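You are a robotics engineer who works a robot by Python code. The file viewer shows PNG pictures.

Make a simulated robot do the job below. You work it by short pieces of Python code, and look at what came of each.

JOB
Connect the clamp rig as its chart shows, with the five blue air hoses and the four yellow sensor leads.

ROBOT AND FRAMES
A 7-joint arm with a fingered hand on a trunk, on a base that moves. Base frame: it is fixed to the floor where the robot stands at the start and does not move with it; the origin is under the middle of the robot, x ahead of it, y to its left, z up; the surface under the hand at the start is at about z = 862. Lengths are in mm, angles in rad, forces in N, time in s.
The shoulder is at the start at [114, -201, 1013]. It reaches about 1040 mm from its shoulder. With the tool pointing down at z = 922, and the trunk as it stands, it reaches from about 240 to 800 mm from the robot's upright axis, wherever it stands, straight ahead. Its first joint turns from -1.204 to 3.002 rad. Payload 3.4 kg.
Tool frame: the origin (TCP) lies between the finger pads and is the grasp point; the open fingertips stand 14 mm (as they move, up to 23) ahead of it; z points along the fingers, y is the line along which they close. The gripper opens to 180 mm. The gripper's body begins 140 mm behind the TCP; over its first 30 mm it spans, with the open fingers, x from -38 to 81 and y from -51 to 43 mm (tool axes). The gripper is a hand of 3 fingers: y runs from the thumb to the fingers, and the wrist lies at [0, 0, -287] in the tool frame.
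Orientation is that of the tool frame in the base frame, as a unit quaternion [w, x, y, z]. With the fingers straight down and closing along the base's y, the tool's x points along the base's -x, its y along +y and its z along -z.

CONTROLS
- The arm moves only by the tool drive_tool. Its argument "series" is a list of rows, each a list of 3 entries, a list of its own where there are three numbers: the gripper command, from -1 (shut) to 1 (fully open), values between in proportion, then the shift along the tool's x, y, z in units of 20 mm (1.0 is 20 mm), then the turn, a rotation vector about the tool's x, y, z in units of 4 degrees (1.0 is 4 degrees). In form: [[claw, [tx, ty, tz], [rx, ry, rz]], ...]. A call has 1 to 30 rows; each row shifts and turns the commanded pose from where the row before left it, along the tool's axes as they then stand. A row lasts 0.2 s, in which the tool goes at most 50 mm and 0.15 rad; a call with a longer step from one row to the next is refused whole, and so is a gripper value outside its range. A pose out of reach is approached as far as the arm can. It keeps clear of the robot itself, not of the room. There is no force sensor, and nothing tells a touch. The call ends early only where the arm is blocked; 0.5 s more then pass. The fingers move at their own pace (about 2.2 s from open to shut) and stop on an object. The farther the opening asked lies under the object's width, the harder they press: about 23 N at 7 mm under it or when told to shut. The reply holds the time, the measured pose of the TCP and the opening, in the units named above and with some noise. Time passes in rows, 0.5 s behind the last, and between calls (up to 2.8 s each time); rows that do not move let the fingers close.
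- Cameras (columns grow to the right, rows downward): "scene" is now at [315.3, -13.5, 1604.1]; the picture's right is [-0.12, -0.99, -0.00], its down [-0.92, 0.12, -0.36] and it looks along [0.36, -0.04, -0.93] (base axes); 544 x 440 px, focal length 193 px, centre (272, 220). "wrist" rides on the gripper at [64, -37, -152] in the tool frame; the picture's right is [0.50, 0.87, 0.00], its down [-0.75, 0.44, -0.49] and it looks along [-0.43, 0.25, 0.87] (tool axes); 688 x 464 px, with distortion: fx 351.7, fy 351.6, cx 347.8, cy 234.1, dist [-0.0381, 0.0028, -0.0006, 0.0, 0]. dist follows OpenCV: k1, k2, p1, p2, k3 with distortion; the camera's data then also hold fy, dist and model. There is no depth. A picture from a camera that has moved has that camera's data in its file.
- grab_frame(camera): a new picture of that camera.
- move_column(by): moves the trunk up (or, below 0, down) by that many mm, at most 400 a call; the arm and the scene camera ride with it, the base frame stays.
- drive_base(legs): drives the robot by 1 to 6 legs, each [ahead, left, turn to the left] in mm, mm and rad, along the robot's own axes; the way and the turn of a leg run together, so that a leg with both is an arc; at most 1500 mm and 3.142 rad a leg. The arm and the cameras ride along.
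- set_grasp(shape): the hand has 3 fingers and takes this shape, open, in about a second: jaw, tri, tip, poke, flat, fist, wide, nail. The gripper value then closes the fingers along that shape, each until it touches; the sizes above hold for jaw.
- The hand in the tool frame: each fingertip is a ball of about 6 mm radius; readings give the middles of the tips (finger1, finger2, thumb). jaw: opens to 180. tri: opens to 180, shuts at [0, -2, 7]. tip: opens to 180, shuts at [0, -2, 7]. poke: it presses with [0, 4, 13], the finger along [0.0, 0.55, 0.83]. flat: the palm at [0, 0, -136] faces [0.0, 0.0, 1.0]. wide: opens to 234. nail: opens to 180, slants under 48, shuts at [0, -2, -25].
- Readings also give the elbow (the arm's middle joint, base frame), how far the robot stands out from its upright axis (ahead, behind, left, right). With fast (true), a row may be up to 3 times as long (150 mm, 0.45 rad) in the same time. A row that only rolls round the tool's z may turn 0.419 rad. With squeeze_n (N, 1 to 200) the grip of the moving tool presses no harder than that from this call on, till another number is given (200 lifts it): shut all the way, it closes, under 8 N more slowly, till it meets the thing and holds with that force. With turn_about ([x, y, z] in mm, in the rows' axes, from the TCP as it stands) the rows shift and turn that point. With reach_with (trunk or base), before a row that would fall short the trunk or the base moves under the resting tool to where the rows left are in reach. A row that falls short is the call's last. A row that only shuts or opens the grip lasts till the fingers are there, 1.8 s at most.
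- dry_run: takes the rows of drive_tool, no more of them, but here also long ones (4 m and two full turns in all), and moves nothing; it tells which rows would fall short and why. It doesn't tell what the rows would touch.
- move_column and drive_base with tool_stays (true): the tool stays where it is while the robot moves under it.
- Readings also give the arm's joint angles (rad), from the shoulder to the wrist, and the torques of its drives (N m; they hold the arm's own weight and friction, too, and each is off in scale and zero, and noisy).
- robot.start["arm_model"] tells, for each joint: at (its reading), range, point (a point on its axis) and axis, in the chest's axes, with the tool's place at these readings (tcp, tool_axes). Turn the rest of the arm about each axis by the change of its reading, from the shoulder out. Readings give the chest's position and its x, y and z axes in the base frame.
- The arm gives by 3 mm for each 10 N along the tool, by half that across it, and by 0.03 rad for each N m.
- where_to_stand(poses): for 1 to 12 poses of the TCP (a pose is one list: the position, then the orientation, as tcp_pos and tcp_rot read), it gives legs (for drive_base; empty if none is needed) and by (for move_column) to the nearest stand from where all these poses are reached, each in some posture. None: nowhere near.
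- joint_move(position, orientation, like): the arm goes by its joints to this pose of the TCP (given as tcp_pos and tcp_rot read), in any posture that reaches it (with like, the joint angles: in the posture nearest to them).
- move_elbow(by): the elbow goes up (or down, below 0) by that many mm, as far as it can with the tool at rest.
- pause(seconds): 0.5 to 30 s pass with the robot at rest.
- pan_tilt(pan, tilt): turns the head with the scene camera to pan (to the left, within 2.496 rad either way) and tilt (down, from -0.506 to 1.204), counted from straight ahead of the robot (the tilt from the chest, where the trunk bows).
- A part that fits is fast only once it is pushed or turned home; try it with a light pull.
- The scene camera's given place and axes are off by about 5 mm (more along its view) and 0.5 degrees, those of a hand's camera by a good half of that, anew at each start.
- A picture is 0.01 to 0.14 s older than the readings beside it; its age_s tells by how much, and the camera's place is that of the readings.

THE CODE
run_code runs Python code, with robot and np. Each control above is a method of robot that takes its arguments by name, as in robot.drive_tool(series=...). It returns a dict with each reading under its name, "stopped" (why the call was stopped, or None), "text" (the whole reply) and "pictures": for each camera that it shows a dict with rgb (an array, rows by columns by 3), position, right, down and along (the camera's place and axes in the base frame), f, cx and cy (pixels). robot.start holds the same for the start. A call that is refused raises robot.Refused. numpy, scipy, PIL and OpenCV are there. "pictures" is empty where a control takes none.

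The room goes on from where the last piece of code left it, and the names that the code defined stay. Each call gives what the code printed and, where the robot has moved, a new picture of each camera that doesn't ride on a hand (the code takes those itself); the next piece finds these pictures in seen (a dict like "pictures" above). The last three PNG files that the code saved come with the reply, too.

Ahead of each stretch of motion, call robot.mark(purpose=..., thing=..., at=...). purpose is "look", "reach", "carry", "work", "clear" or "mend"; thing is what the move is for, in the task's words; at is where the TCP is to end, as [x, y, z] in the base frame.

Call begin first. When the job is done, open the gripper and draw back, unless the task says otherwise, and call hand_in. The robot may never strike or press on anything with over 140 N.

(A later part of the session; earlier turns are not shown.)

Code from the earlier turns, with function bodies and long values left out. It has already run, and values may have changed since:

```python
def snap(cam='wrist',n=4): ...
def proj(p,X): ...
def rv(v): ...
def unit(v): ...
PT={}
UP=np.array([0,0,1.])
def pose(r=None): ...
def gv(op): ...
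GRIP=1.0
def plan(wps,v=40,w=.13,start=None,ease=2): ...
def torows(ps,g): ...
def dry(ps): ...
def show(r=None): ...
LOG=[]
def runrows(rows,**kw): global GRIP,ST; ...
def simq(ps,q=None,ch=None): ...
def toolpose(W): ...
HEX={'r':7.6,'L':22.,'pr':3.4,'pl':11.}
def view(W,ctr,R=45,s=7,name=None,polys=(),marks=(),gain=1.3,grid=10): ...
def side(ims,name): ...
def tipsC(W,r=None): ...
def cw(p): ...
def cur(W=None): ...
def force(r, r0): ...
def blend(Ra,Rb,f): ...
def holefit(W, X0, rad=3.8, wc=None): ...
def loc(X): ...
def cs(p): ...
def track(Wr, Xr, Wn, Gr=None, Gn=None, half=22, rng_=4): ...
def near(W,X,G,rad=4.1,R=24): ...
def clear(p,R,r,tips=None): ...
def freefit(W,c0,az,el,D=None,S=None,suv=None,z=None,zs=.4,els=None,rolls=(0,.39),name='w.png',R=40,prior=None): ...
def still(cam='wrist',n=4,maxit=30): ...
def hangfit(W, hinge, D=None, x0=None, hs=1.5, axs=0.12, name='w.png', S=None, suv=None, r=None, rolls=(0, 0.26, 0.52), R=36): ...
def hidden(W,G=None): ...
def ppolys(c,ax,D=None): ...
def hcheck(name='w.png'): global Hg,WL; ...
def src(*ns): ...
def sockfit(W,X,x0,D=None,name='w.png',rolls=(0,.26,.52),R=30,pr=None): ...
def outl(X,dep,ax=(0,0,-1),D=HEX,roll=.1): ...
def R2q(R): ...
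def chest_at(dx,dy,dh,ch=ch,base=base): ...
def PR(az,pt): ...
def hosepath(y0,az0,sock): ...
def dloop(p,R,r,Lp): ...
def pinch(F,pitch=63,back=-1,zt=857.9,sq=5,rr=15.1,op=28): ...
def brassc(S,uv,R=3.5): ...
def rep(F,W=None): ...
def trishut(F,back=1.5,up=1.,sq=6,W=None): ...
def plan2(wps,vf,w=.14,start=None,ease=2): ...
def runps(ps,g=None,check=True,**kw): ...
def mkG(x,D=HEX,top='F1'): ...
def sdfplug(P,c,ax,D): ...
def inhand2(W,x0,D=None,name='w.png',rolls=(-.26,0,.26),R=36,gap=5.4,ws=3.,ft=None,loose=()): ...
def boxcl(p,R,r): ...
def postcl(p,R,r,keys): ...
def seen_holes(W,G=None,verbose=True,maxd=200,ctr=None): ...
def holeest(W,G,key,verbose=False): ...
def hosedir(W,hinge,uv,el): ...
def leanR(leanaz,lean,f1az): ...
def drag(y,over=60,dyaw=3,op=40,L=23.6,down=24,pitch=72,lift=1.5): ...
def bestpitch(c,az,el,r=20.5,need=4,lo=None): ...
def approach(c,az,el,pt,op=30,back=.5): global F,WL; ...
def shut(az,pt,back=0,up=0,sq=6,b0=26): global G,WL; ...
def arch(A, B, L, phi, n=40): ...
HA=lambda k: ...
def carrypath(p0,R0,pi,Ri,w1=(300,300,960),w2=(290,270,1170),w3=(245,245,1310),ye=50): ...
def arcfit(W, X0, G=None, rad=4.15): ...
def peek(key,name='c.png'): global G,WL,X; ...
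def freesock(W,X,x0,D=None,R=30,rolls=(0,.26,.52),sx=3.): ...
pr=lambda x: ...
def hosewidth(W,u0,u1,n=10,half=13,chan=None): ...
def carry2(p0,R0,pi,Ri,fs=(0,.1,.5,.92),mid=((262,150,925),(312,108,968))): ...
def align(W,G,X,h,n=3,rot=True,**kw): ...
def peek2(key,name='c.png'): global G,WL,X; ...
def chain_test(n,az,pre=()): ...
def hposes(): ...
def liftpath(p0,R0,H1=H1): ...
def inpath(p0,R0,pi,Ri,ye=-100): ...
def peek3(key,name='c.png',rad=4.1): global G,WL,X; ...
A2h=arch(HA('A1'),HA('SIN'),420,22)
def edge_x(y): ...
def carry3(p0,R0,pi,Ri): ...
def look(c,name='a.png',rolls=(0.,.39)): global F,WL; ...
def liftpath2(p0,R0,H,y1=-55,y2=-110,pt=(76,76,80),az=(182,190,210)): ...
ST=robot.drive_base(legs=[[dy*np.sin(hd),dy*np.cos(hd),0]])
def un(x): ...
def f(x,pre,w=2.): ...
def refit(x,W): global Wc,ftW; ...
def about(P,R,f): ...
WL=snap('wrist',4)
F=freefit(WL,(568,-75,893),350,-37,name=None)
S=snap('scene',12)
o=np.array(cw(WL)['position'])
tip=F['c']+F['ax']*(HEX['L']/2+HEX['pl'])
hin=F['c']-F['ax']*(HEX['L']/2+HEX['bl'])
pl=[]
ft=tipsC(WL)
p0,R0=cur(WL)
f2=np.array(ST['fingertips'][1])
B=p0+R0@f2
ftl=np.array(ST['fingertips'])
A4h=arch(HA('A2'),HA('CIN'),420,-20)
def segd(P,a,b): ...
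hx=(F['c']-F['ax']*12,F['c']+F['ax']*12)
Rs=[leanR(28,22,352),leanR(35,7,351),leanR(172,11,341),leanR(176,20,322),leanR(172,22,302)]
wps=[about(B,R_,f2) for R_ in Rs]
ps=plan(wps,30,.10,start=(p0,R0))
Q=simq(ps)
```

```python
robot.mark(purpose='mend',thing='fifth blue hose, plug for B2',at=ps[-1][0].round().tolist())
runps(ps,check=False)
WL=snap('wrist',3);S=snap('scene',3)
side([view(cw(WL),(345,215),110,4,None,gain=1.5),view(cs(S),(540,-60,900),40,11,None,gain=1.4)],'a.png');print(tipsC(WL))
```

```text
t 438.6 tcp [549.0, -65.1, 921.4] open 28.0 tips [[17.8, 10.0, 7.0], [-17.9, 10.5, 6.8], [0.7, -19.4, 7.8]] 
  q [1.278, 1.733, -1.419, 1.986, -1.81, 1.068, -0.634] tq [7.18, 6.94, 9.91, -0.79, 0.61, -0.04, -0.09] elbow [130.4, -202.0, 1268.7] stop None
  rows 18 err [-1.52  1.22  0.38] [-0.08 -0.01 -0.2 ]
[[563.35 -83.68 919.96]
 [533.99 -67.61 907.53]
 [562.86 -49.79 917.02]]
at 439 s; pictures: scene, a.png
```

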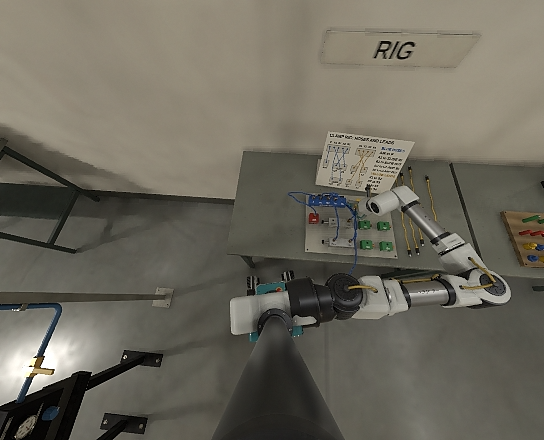

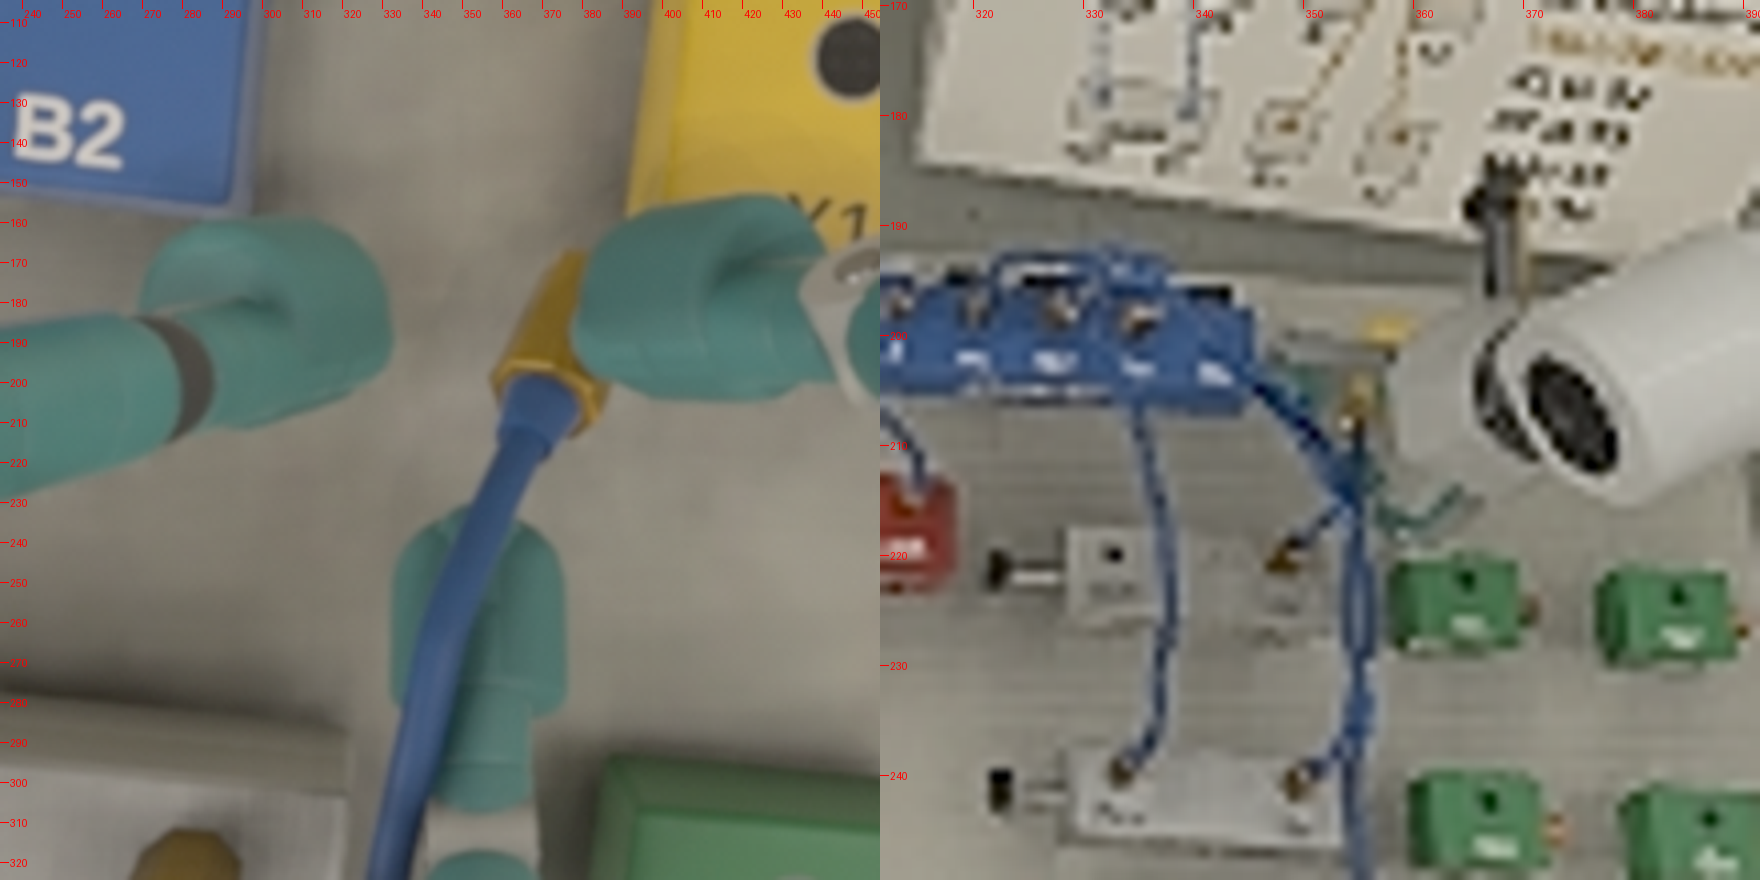

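```python
F=freefit(WL,(565,-76,888),340,-42,name=None)
tip=F['c']+F['ax']*(HEX['L']/2+HEX['pl']);hin=F['c']-F['ax']*(HEX['L']/2+HEX['bl'])
a,Ra=toolpose(WL)
print(F['c'],F['az'],F['el'],'tip',tip,'hinge',hin,'tool frame hinge',Ra.T@(hin-a),'axis',Ra.T@F['ax']);rep(F)
pts=[(363,220),(357,232),(351,244),(346,257),(341,272),(337,288),(333,305),(330,325)]
for a_,b_ in zip(pts[:-1],pts[1:]):
    o=hosewidth(WL,a_,b_,3,half=11)[1]
    d=HEX['hr']/np.sin(o[2]/2);X=o[0]+o[1]*d;print(np.round(o[3],1),round(d,1),X.round(1),(Ra.T@(X-a)).round(1))
side([F['im'],view(cw(WL),(355,225),60,6.6,None,gain=1.5,marks=[proj(cw(WL),t) for t in tipsC(WL)])],'a.png')
```

```text
fit [561.66, -81.55, 888.67, 330.8, -39.45, -0.66, -0.88, 0.14] 0.0293
  fit [561.77, -81.31, 890.05, 331.05, -39.46, -0.16, -1.09, 0.18] 0.038
[561.66 -81.55 888.67] 330.8029524535833 -39.44582558044533 tip [577.5  -90.4  873.75] hinge [548.27 -74.07 901.29] tool frame hinge [-5.48 10.65 18.22] axis [0.5  0.11 0.86]
along [-17.9 -35.9 -29.2] dist [25.8  5.3 31. ] centre off [  8.26 -14.52 -26.16]
[360.4 226.2] 204.9 [540.7 -72.5 888.9] [-16.7  14.3  26.8]
[352.9 237.4] 136.5 [543.8 -63.  956.9] [  5.3  -4.4 -35.5]
[349.7 251. ] 194.0 [528.3 -65.8 901.2] [-25.6  12.3  10.4]
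[341.8 263.9] 117.7 [537.7 -57.9 976.8] [  5.   -8.7 -56.5]
[341.  280.5] 179.3 [516.2 -60.5 918.7] [-31.7  10.7 -10.5]
[337.5 297.1] 189.9 [505.  -59.2 911. ] [-44.2  15.5  -7.6]
[333.  315.2] 205.9 [490.4 -57.2 899. ] [-61.2  21.8  -2. ]
at 439 s; pictures: a.png
```

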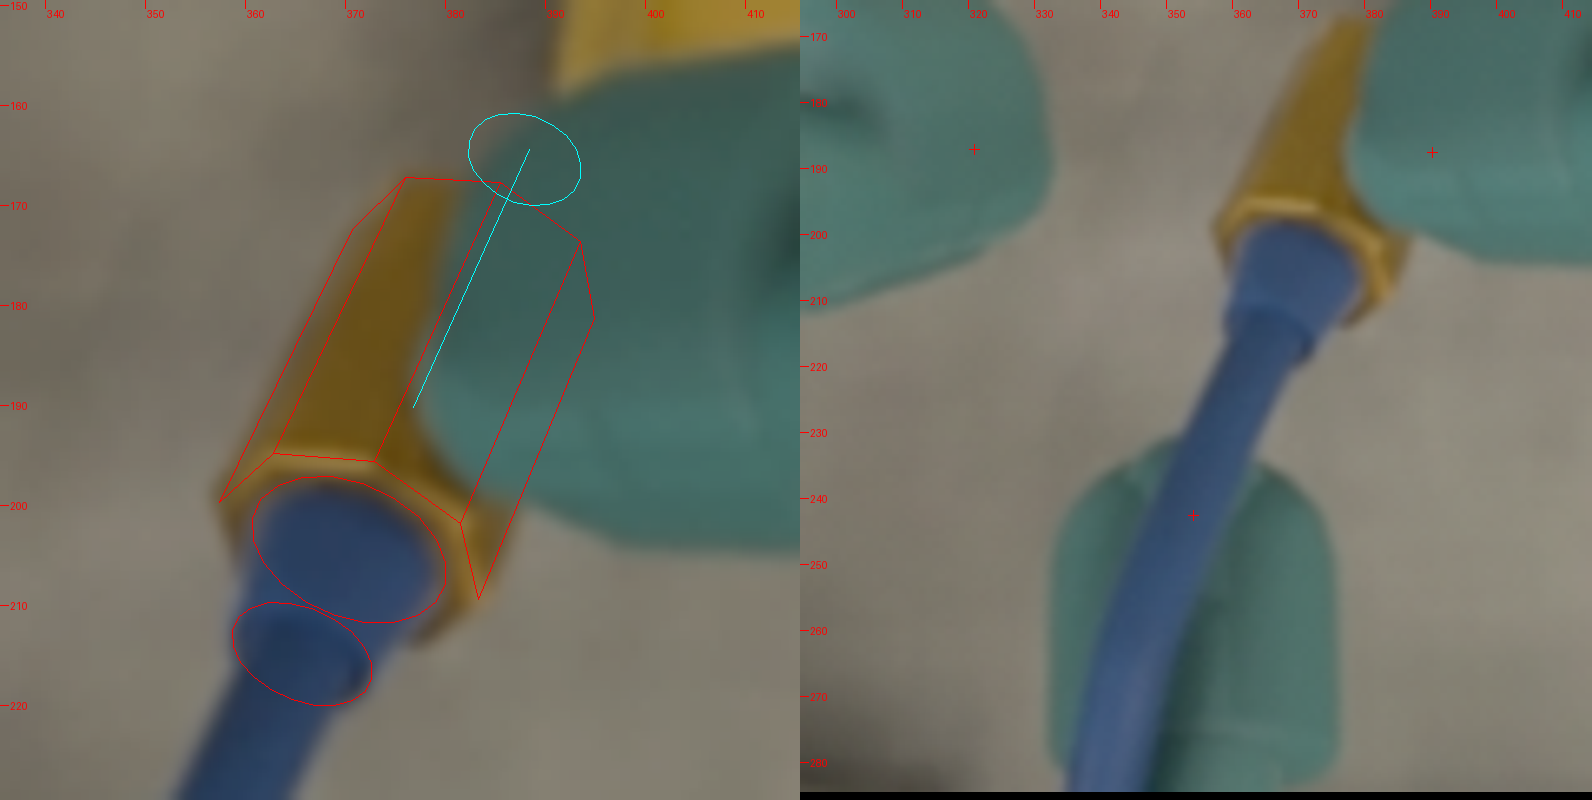

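```python
p,R=cur(WL)
ps=[(p+np.array([-3,2,12.])*f,R) for f in (0,.2,.5,.8,1)]
rows=torows(ps,[gv(24),gv(18),-1,-1])+[[-1,[0,0,0],[0,0,0]]]
runrows(rows,squeeze_n=8);show()
WL=snap('wrist',2)
view(cw(WL),(350,205),70,6,'a.png',gain=1.5,marks=[proj(cw(WL),t) for t in tipsC(WL)])
```

```text
t 440.6 tcp [545.7, -64.0, 931.9] open 0.0 tips [[8.0, 2.4, 8.8], [-11.2, 5.2, 9.1], [0.3, -5.7, 8.4]] 
  q [1.286, 1.744, -1.398, 2.004, -1.796, 1.094, -0.635] tq [7.26, 6.73, 9.93, -0.79, 0.54, -0.19, -0.14] elbow [126.4, -199.9, 1268.9] stop None
at 441 s; pictures: scene, a.png
```

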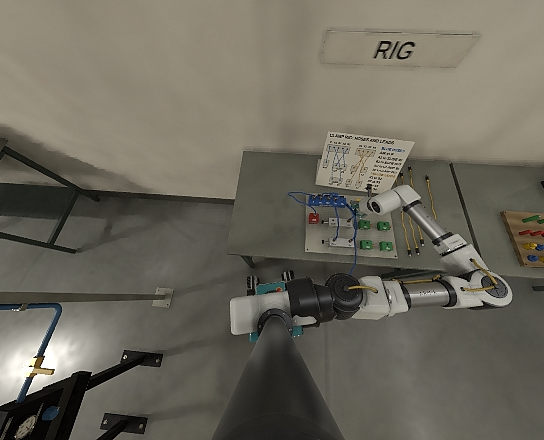

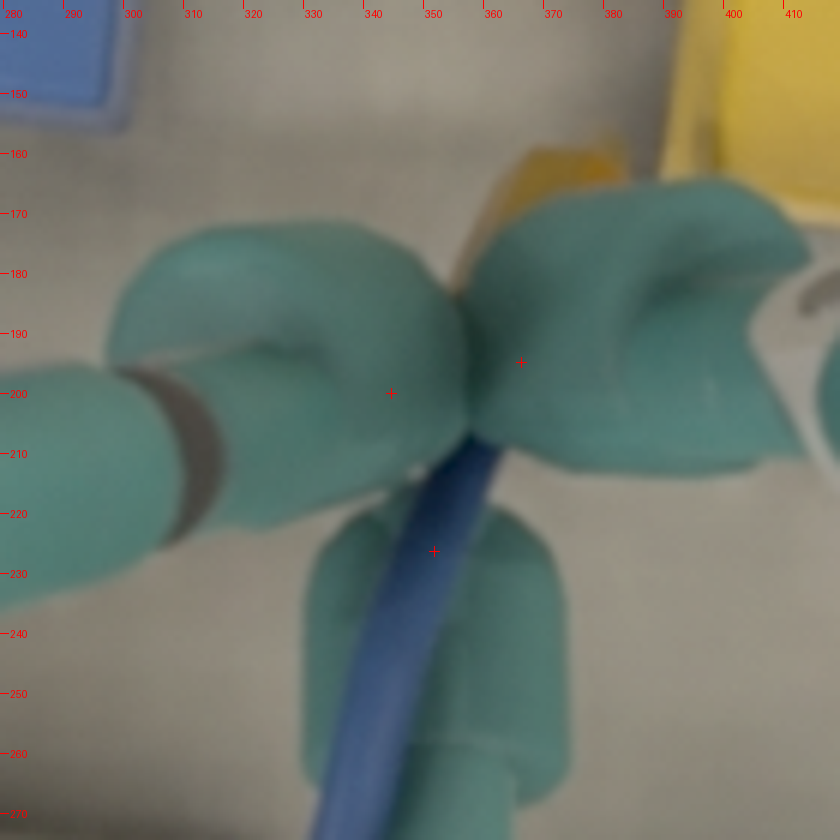

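```python
WL=snap('wrist',3);S=snap('scene',4);a,Ra=toolpose(WL)
for r_ in LOG:
    if r_['opening']<3 and r_['time_s']<430 and int(r_['time_s'])%3==0: print(r_['time_s'],r_['opening'],r_['fingertips'])
c0=a+Ra@(np.array([3,6,17.])+20*unit([.45,.05,.89]))
F=freefit(WL,c0,335,-42,name=None)
tip=F['c']+F['ax']*(HEX['L']/2+HEX['pl']);hin=F['c']-F['ax']*(HEX['L']/2+HEX['bl'])
print(F['c'],F['az'],F['el'],'tip',tip,'hinge',hin,'tool frame hinge',Ra.T@(hin-a),'axis',Ra.T@F['ax'])
side([F['im'],view(cs(S),F['c'],20,20,None,gain=1.4,polys=[np.array([hin,tip])])],'a.png')
```

```text
30.2 1.5 [[8.2, 6.6, 7.8], [-8.2, 6.5, 7.9], [0.4, -9.0, 8.0]]
33.3 1.1 [[8.2, 6.6, 7.8], [-8.2, 6.5, 7.9], [0.5, -8.0, 8.0]]
36.3 1.5 [[8.2, 6.6, 7.8], [-8.2, 6.5, 7.9], [0.5, -8.0, 8.0]]
96.0 0.1 [[4.8, 3.9, 8.1], [-8.3, 5.2, 7.5], [-0.9, -3.8, 8.1]]
99.0 0.1 [[4.7, 3.2, 7.2], [-7.7, 5.1, 5.9], [-0.4, -4.3, 6.8]]
99.6 0.1 [[4.2, 3.5, 7.4], [-7.7, 5.1, 5.9], [-0.4, -4.3, 6.8]]
222.4 0.1 [[7.4, 5.7, 8.1], [-5.2, 1.4, 7.4], [0.1, -3.2, 7.6]]
225.4 0.1 [[9.0, 5.8, 7.6], [-5.0, 2.0, 8.3], [-0.1, -3.9, 7.8]]
351.1 0.0 [[2.3, 3.4, 8.3], [-5.7, 2.1, 6.9], [-0.9, -5.2, 6.0]]
429.8 0.0 [[-5.0, -13.9, 2.2], [20.1, 1.7, -2.0], [0.3, 9.4, 2.0]]
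  fit [559.32, -74.81, 910.51, 330.95, -15.62, 0.13, 0.56, 0.75] 0.0909
  fit [561.13, -73.0, 946.71, 327.76, 17.98, 0.07, -1.81, 1.24] 0.1364
[559.32 -74.81 910.51] 330.9488957812078 -15.624739325314307 tip [579.09 -85.79 904.18] hinge [542.6  -65.52 915.85] tool frame hinge [-9.61  3.44 13.25] axis [0.81 0.07 0.59]
at 441 s; pictures: a.png
```

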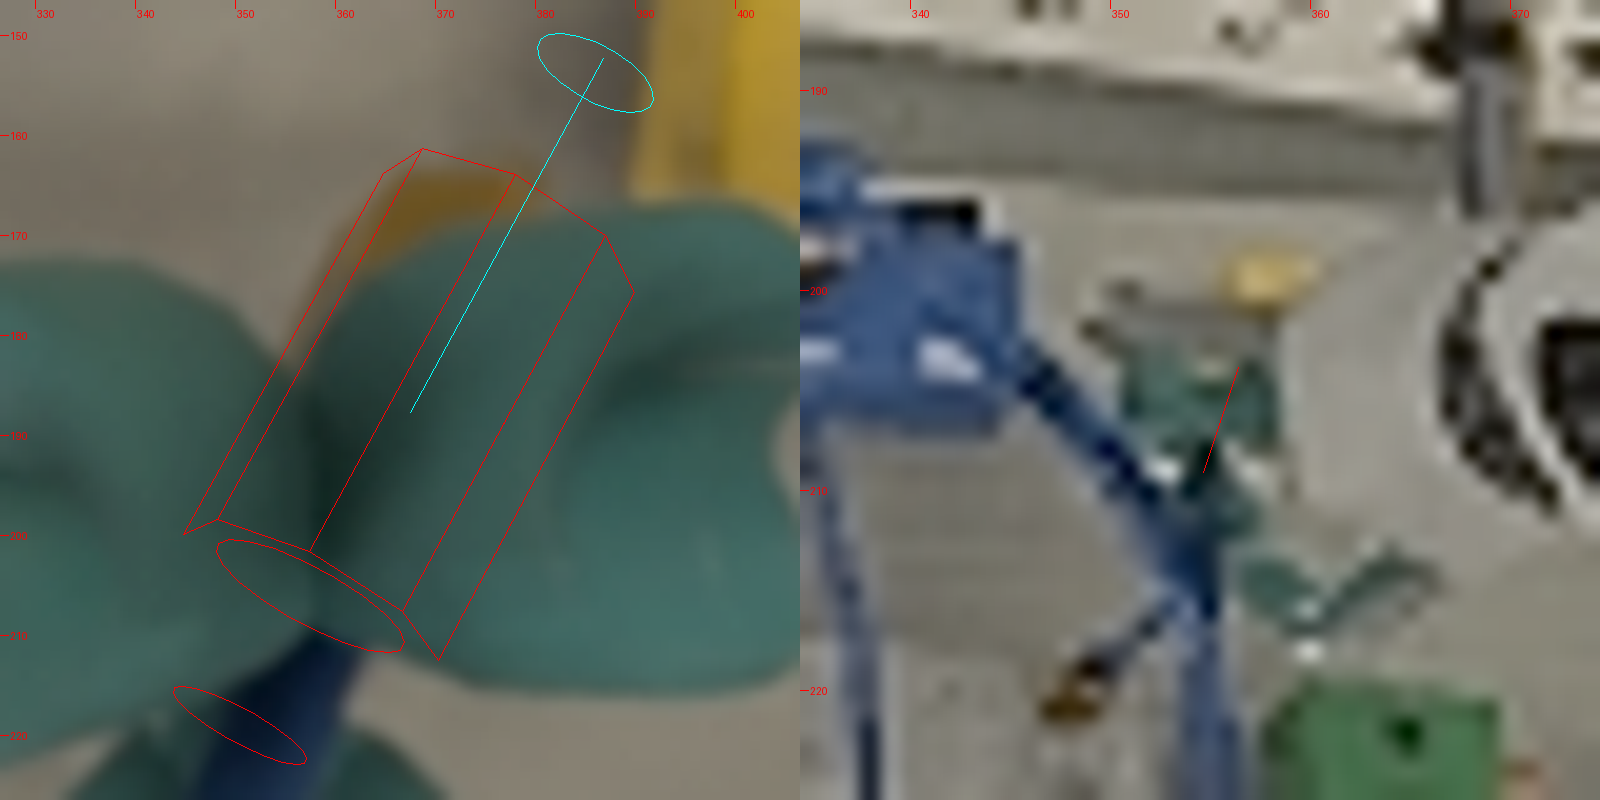

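```python
p,R=cur(WL);hole=loc(PT['B2'])
R1=leanR(305,16,285);p1=hole+np.array([0,0,66.])-R1@np.array([0,3,8.])+[-3,2,0]
wps=[(p+np.array([14,8,24.]),blend(R,R1,.4)),(p1,R1)]
ps=plan(wps,16,.075,start=(p,R));ftl=np.array(ST['fingertips']);Q=simq(ps)
for (pp,RR),q in list(zip(ps,Q))[::2]:
    print(pp.round(0),clear(pp,RR,9,ftl),postcl(pp,RR,9,['CIN','A2']),dloop(pp,RR,9,A2h),dloop(pp,RR,9,A4h),q[0].round(2),round(float(q[1]),1))
print(len(ps),dry(ps))
pe=p1-[0,0,32];print(clear(pe,R1,9,ftl),postcl(pe,R1,9,['A2']),boxcl(pe,R1,9))
```

```text
[547. -65. 932.] {} {} 2.0 31.0 [ 1.27  1.73 -1.39  1.98 -1.79  1.09 -0.65] 0.0
[551. -63. 938.] {} {} 9.0 35.0 [ 1.27  1.69 -1.36  1.92 -1.73  1.16 -0.66] 0.0
[561. -56. 947.] {} {} 20.0 40.0 [ 1.28  1.6  -1.31  1.8  -1.63  1.31 -0.67] 0.0
[573. -46. 955.] {} {} 24.0 51.0 [ 1.3   1.5  -1.28  1.66 -1.56  1.45 -0.67] 0.0
[587. -34. 962.] {} {} 23.0 47.0 [ 1.34  1.39 -1.29  1.5  -1.5   1.57 -0.66] 0.0
[603. -20. 968.] {} {} 22.0 38.0 [ 1.39  1.28 -1.34  1.33 -1.43  1.67 -0.65] 0.0
[611. -13. 971.] {} {} 25.0 32.0 [ 1.45  1.23 -1.41  1.23 -1.38  1.7  -0.65] 0.0
13 every row is in reach
fingertips at the last pose, as now bent (base frame): [[611.0, -15.0, 961.0], [598.0, -5.0, 966.0], [613.0, -5.0, 964.0]]
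{'valve': 24.7} {'A2': 15.1} 34.8
at 441 s; pictures: scene
```

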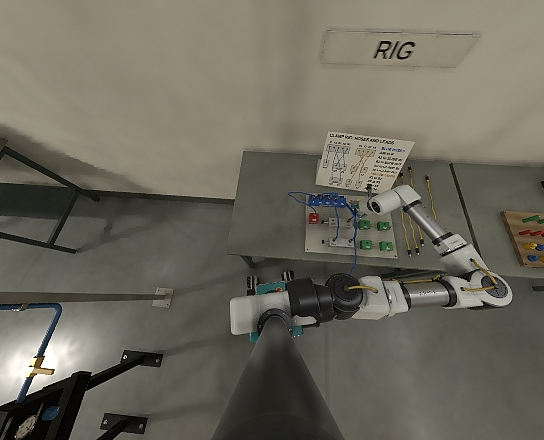

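```python
robot.mark(purpose='carry',thing='fifth blue hose, plug to B2',at=p1.round().tolist())
runps(ps,check=False,squeeze_n=13)
WL=snap('wrist',2);S=snap('scene',3)
side([view(cw(WL),(345,215),80,5.5,None,gain=1.5),view(cs(S),(560,-30,920),40,11,None,gain=1.4)],'a.png');print(tipsC(WL))
```

```text
t 444.0 tcp [610.7, -10.9, 972.0] open 0.0 tips [[6.2, 2.9, 9.0], [-11.2, 5.2, 9.1], [-0.6, -3.8, 7.8]] 
  q [1.484, 1.251, -1.438, 1.285, -1.367, 1.693, -0.628] tq [17.77, 2.47, 10.09, -0.23, 0.98, 0.26, -0.08] elbow [302.1, -152.1, 1233.0] stop None
  rows 12 err [-0.04  1.92  1.5 ] [ 0.09 -0.47  0.09]
[[612.38 -13.51 961.97]
 [598.77  -3.36 966.42]
 [612.65  -4.5  965.32]]
at 444 s; pictures: scene, a.png
```

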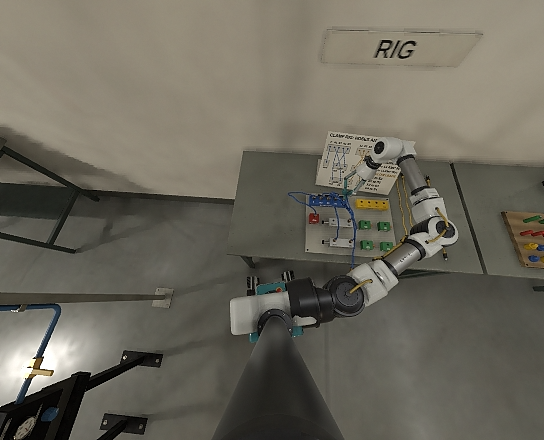

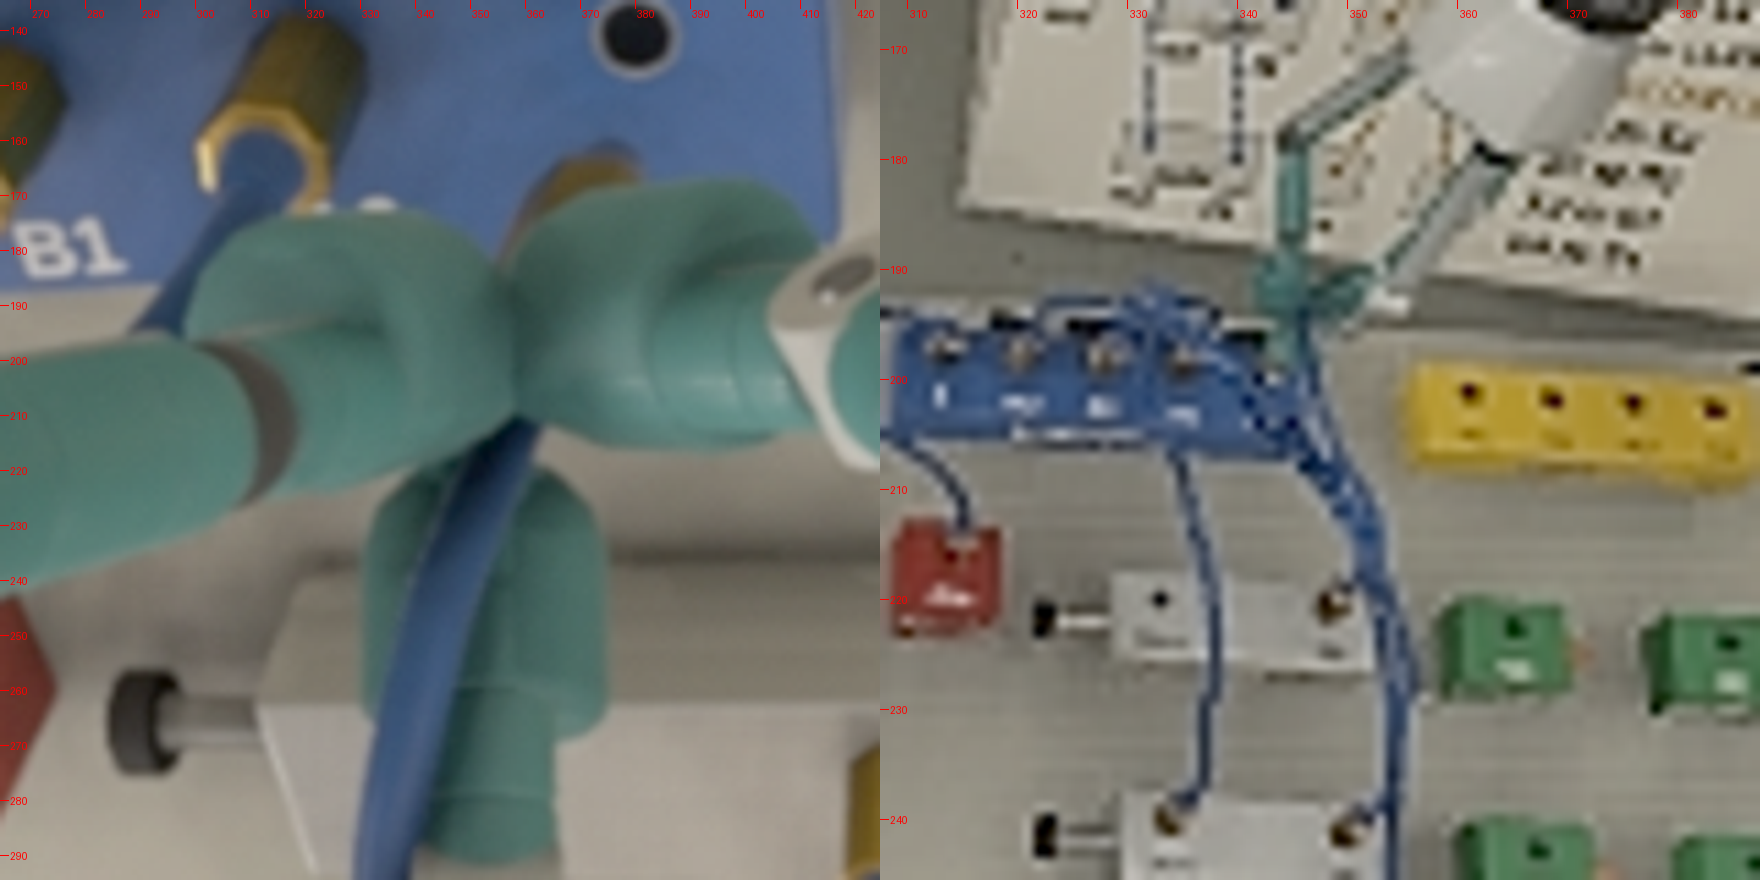

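```python
WL=still();print(WL['d'],WL['it']);a,Ra=toolpose(WL)
Hg=hangfit(WL,np.array([0,3,15.]),hs=2.5,axs=.2,name=None)
Xh,rr,nn,uv=holefit(WL,hole);print(Xh,Xh-hole,rr,nn,uv)
print('down in tool',-Ra[2],'axis',Hg['ax'])
side([Hg['im'],view(cw(WL),(368,175),50,8.4,None,gain=1.6)],'a.png')
```

```text
3.5296848233177798 1
  fit [-3.47, 2.44, 14.02, 0.15, 0.11, -0.55] 0.0316 tip [606.33 -13.32 917.13] axis [ 0.02 -0.18 -0.98]
  fit [-3.54, 2.53, 14.37, 0.14, 0.11, 0.24] 0.033 tip [606.15 -13.21 916.8 ] axis [ 0.02 -0.18 -0.98]
  fit [-3.54, 2.53, 14.37, 0.14, 0.11, 0.24] 0.033 tip [606.15 -13.21 916.8 ] axis [ 0.02 -0.18 -0.98]
[611.56 -13.18 896.67] [1.22 1.94 0.  ] 3.9603853232064297 36 [380.18 140.87]
down in tool [0.27 0.06 0.96] axis [0.4  0.16 0.9 ]
at 444 s; pictures: a.png
```

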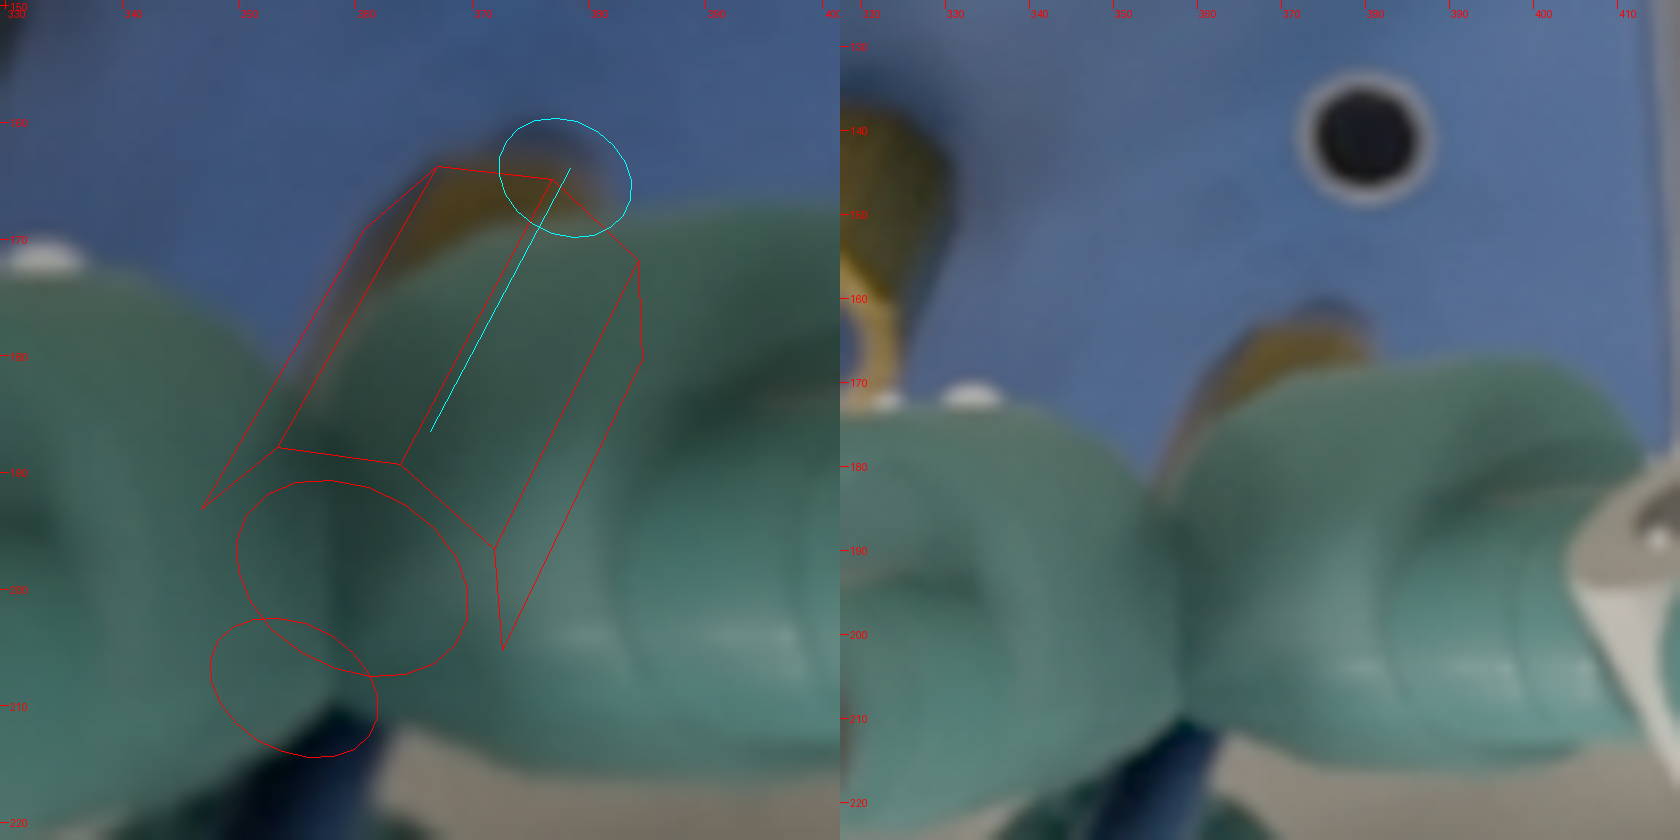

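```python
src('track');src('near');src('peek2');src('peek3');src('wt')
def camt(W):
    a,Ra=toolpose(W);return Ra.T@(np.array(cw(W)['position'])-a)
def rayX(W,G,X,h,R):
    d=R@unit(G['tip']-camt(W));return np.array(X)+d/d[2]*h*np.array([1,1,0])
Wh=WL;Gh=Hg
a,Ra=toolpose(WL);Rn=rv(np.cross(Ra@Hg['ax'],-UP)*.8)@Ra
pt=rayX(WL,Hg,Xh,6,Rn)+[0,0,6]-Rn@Hg['tip'];print(pt,Rn[:,2])
ftl=np.array(ST['fingertips'])
for dz in (0,-20): print(clear(pt+[0,0,dz],Rn,9,ftl),postcl(pt+[0,0,dz],Rn,9,['A2']),dloop(pt+[0,0,dz],Rn,9,A4h))
print(dry(plan([(pt,Rn),(pt-[0,0,36],Rn)],10,.05,start=(a,Ra))))
```

```text
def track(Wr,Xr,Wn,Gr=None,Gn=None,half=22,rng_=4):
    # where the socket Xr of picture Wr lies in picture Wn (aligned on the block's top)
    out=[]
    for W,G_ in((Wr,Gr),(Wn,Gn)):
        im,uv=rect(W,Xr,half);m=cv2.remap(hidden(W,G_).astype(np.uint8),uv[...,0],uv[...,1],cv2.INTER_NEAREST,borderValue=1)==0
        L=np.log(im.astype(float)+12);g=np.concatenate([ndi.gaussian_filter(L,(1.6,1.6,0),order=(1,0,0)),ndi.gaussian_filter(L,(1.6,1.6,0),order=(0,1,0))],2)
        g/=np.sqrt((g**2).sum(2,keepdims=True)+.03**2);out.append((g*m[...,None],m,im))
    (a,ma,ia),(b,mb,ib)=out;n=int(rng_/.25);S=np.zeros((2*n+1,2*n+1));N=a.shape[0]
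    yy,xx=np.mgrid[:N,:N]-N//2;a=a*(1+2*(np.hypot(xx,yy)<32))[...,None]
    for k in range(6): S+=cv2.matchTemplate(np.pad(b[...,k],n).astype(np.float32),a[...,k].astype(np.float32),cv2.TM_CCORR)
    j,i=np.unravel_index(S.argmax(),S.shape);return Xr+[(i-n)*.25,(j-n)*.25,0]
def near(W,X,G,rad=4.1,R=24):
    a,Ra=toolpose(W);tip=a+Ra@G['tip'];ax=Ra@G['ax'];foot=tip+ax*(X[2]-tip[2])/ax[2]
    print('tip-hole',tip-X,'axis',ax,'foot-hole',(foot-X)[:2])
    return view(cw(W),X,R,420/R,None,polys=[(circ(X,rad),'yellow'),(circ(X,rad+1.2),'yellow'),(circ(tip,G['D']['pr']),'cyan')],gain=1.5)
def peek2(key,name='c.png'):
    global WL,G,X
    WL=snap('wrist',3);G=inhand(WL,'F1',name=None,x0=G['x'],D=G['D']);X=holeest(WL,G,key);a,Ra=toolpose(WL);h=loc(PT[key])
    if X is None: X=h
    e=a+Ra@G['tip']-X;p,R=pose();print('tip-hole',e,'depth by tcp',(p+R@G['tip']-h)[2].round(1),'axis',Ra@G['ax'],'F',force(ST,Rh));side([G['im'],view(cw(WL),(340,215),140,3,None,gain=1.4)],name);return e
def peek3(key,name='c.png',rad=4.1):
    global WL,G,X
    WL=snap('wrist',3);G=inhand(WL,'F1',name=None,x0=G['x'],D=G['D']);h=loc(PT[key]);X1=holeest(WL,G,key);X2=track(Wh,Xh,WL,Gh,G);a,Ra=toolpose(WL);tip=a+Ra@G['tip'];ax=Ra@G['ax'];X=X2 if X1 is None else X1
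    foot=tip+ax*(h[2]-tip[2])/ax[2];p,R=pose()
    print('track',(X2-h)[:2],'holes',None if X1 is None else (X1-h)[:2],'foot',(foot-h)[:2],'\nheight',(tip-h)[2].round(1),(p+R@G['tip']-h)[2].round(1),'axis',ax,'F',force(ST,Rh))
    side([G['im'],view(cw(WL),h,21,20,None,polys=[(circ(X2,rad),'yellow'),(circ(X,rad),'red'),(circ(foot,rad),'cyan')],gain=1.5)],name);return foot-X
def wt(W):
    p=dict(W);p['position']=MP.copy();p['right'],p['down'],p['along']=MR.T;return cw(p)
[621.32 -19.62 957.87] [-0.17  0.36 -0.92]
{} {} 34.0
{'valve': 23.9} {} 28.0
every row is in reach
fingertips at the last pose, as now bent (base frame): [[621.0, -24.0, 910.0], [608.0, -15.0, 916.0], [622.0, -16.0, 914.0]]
at 444 s; pictures: scene
```

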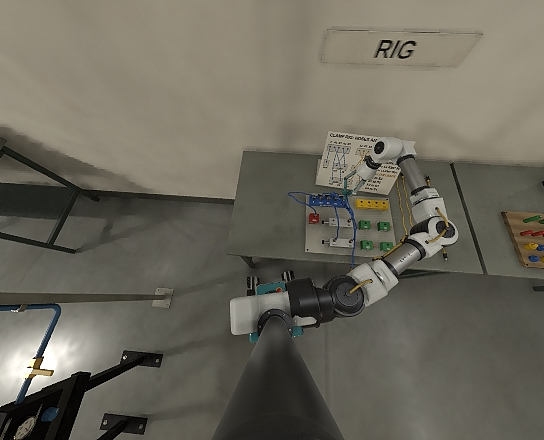

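```python
def tipmove(W,G,t1,R,n=4,**kw):
    a,Ra=toolpose(W);w=np.r_[0,np.cumsum(np.sin(np.pi*(np.arange(n)+.5)/n))];w/=w[-1];t0=a+Ra@G['tip'];ps=[]
    for f_ in w:
        Rf=blend(Ra,R,f_);t=t0+(np.array(t1)-t0)*np.array([min(1,f_*1.25),min(1,f_*1.25),f_]);ps.append((t-Rf@G['tip'],Rf))
    runrows(torows(ps,GRIP),**kw);show()
tipmove(WL,Hg,rayX(WL,Hg,Xh,6,Rn)+[0,0,6],Rn,4)
Rh=ST
WL=still(maxit=6);Hg=hangfit(WL,Hg['x'][:3],x0=Hg['x'],name=None,axs=.2);X=track(Wh,Xh,WL,Gh,Hg);print('track',X-Xh)
side([Hg['im'],near(WL,X,Hg),view(cw(WL),X,24,17.5,None,gain=1.6)],'a.png')
```

```text
t 445.2 tcp [620.3, -21.4, 958.3] open 0.0 tips [[6.2, 2.9, 9.0], [-11.2, 5.2, 9.1], [-0.6, -3.8, 7.8]] 
  q [1.415, 1.229, -1.428, 1.119, -1.246, 1.681, -0.785] tq [18.01, 4.51, 9.71, -0.33, 1.15, 0.17, -0.16] elbow [309.3, -145.1, 1224.2] stop None
  fit [-3.47, 2.42, 14.01, 0.05, 0.03, -0.11] 0.0513 tip [614.01 -18.43 901.7 ] axis [ 0.02 -0.05 -1.  ]
track [-1.  -2.5  0. ]
tip-hole [ 3.45 -2.76  5.04] axis [ 0.02 -0.05 -1.  ] foot-hole [ 3.53 -3.03]
at 445 s; pictures: scene
```

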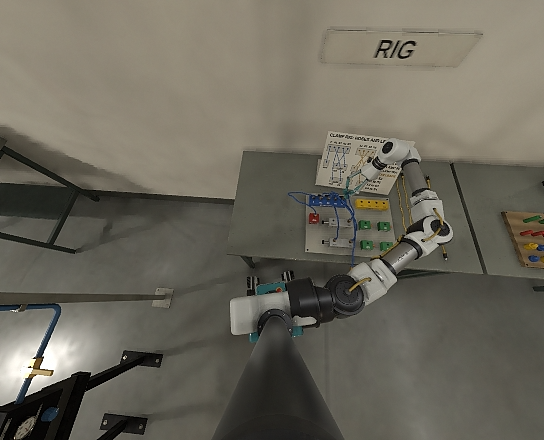

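```python
side([near(WL,X,Hg),view(cw(WL),X,24,17.5,None,gain=1.6)],'b.png');print(rayX(WL,Hg,X,5.04,toolpose(WL)[1])-X)
```

```text
tip-hole [ 3.45 -2.76  5.04] axis [ 0.02 -0.05 -1.  ] foot-hole [ 3.53 -3.03]
[ 2.92 -2.03  0.  ]
at 445 s; pictures: b.png
```

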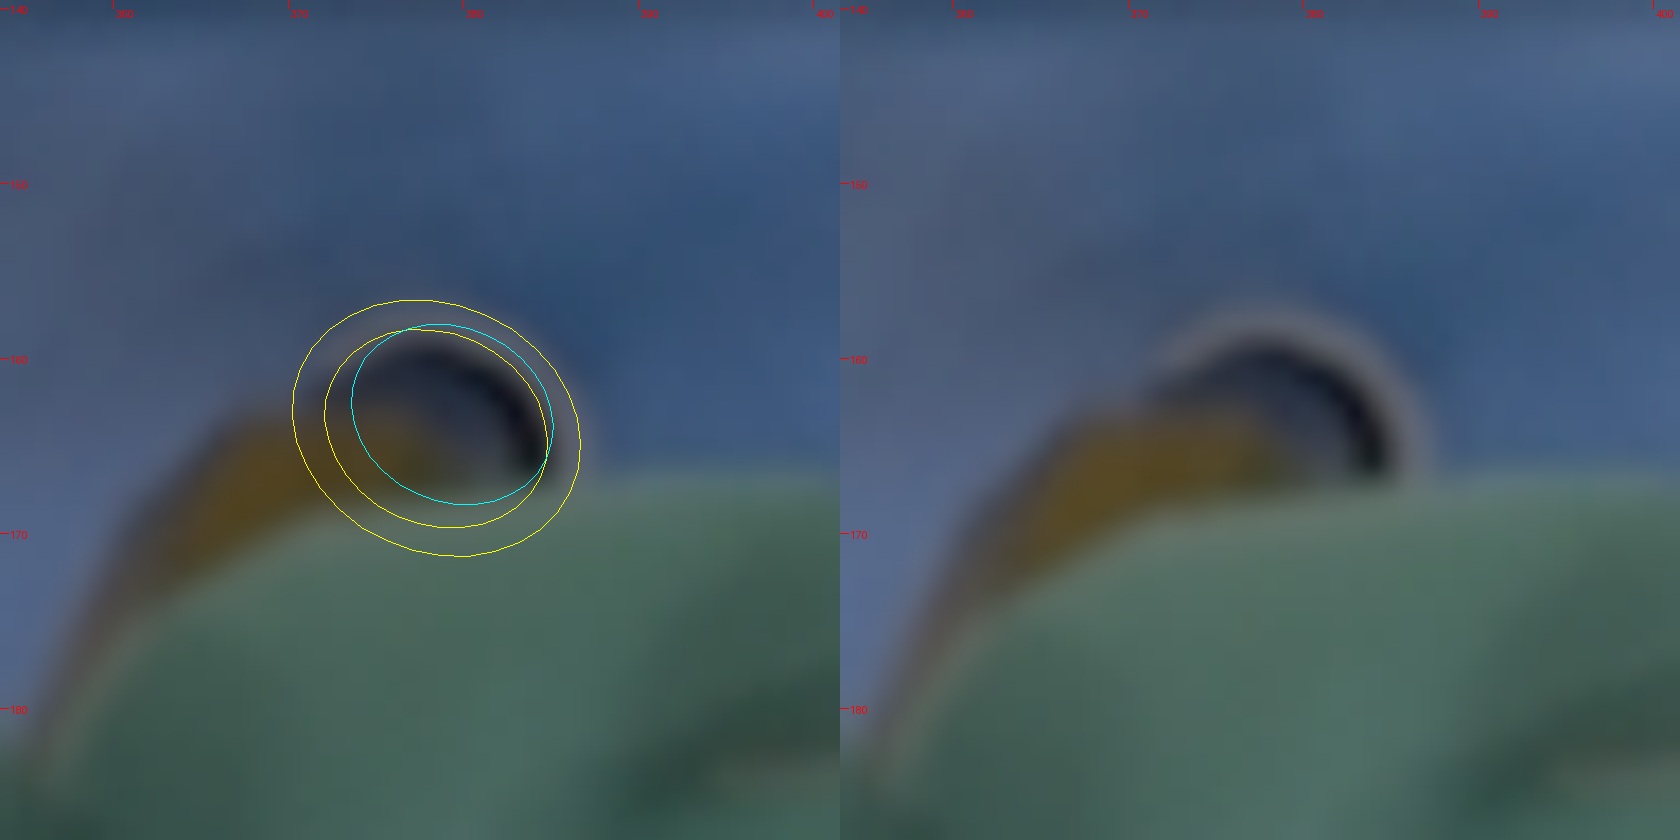

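```python
Hg=Gh;a,Ra=toolpose(WL);d=Ra@unit(Hg['tip']-camt(WL));d=d/-d[2]
steps=[d*2,d*2.2,d*1.3+[0,0,-.7],np.array([0,0,-1.8]),np.array([0,0,-1.2])]
ps=[(a,Ra)]
for s_ in steps: ps.append((ps[-1][0]+s_,Ra))
runrows(torows(ps,GRIP));show()
WL=snap('wrist',3);Hn=hangfit(WL,Hg['x'][:3],x0=Hg['x'],name=None,axs=.2);X=track(Wh,Xh,WL,Gh,Hg);print('track',X-Xh,'F',force(ST,Rh))
side([near(WL,X,Hg),view(cw(WL),X,24,17.5,None,gain=1.6)],'b.png')
```

```text
t 446.6 tcp [617.4, -18.3, 948.7] open 0.0 tips [[6.2, 2.9, 9.0], [-11.2, 5.2, 9.1], [-0.6, -3.8, 7.8]] 
  q [1.398, 1.236, -1.428, 1.133, -1.243, 1.66, -0.784] tq [15.48, 4.72, 7.76, -0.15, 0.49, 0.2, -0.12] elbow [304.3, -150.1, 1223.2] stop None
  fit [-3.37, 2.41, 13.97, 0.09, 0.06, -0.57] 0.0277 tip [613.34 -19.03 894.4 ] axis [ 0.03 -0.1  -0.99]
track [ 0.25 -2.5   0.  ] F [ 0.95 -0.21  4.5 ]
tip-hole [ 0.62 -0.61 -2.49] axis [ 0.01 -0.04 -1.  ] foot-hole [ 0.6  -0.51]
at 447 s; pictures: scene, b.png
```

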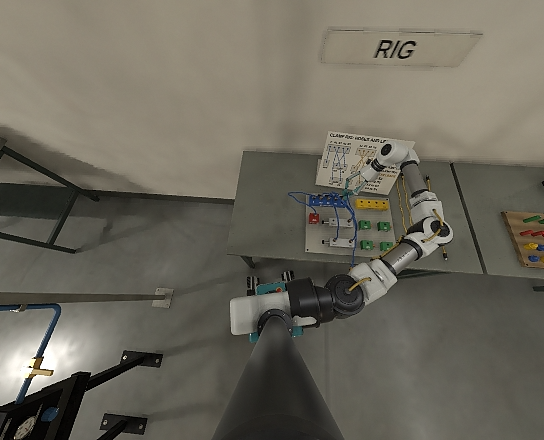

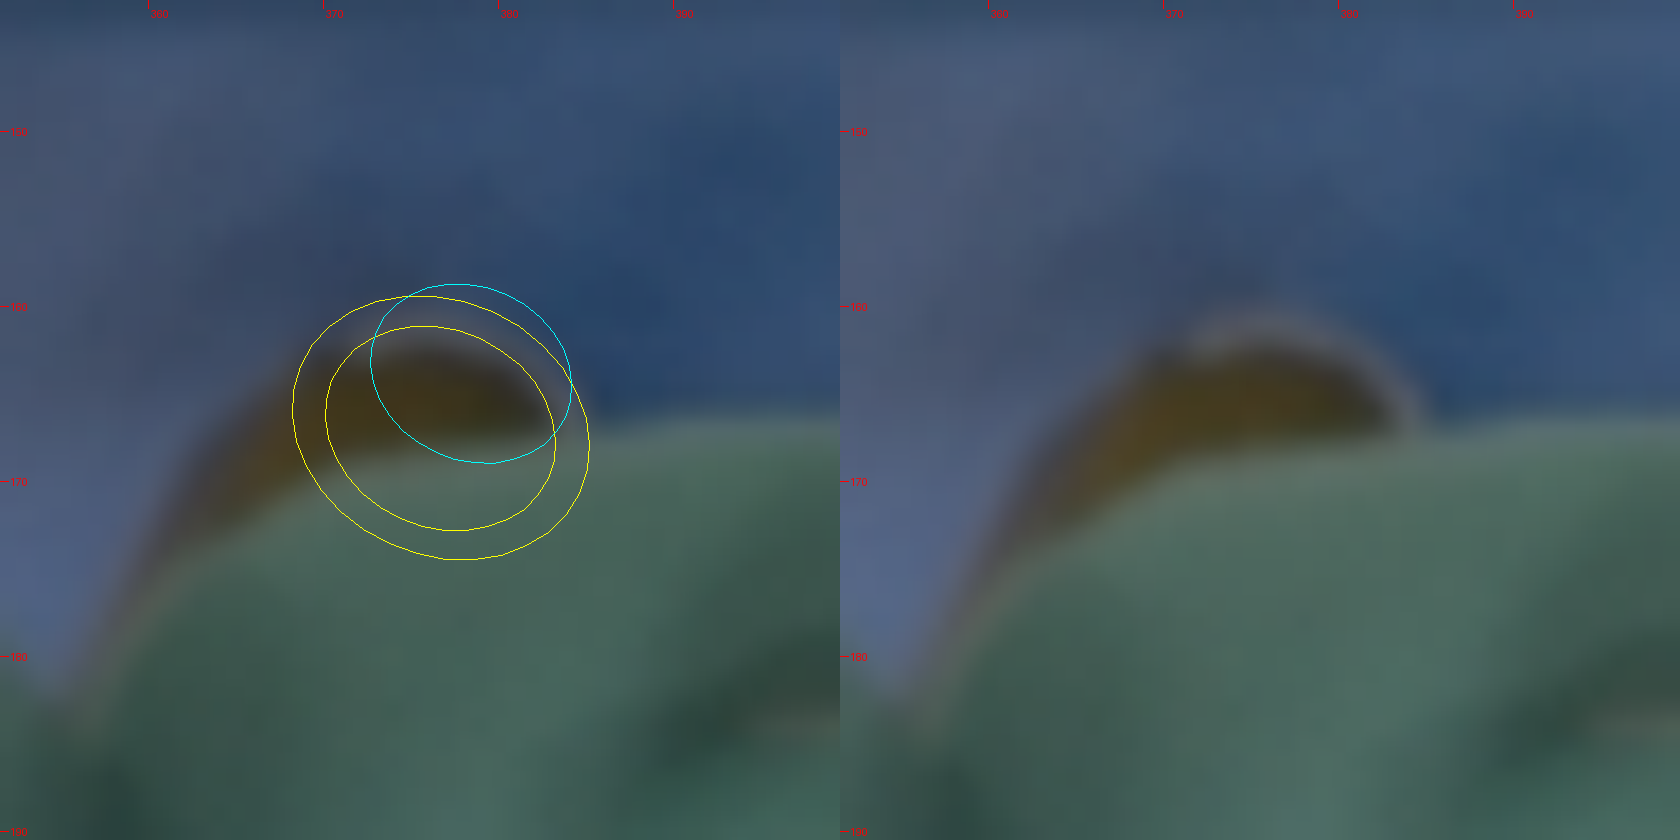

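```python
robot.mark(purpose='work',thing='push the fifth hose into B2',at=[617,-18,935])
def vmove(dz,n=3,dxy=(0,0),**kw):
    p,R=pose();w=np.r_[0,np.cumsum(np.sin(np.pi*(np.arange(n)+.5)/n))];w/=w[-1]
    runrows(torows([(p+np.r_[dxy,dz]*f_,R) for f_ in w],GRIP),**kw);show()
vmove(-5.5,3,squeeze_n=19)
WL=snap('wrist',3);Hn=hangfit(WL,Hn['x'][:3],x0=Hn['x'],name=None,axs=.2);X=track(Wh,Xh,WL,Gh,Hg);print('track',X-Xh,'F',force(ST,Rh))
side([near(WL,X,Hg),view(cw(WL),(365,190),50,8.4,None,gain=1.6)],'b.png')
```

```text
t 447.4 tcp [618.0, -18.3, 947.2] open 0.0 tips [[6.2, 2.9, 9.0], [-11.2, 5.2, 9.1], [-0.6, -3.8, 7.8]] 
  q [1.391, 1.236, -1.428, 1.133, -1.241, 1.653, -0.787] tq [12.83, 3.53, 5.74, -0.38, -0.28, -0.09, -0.09] elbow [304.7, -148.7, 1220.4] stop None
  fit [-3.39, 2.44, 14.01, 0.07, 0.07, -0.53] 0.0236 tip [610.59 -17.15 891.37] axis [ 0.  -0.1 -1. ]
track [-0.5  -1.75  0.  ] F [ 0.74 -0.99 10.3 ]
tip-hole [-0.33  0.33 -5.45] axis [ 0.01 -0.04 -1.  ] foot-hole [-0.38  0.54]
at 447 s; pictures: scene, b.png
```

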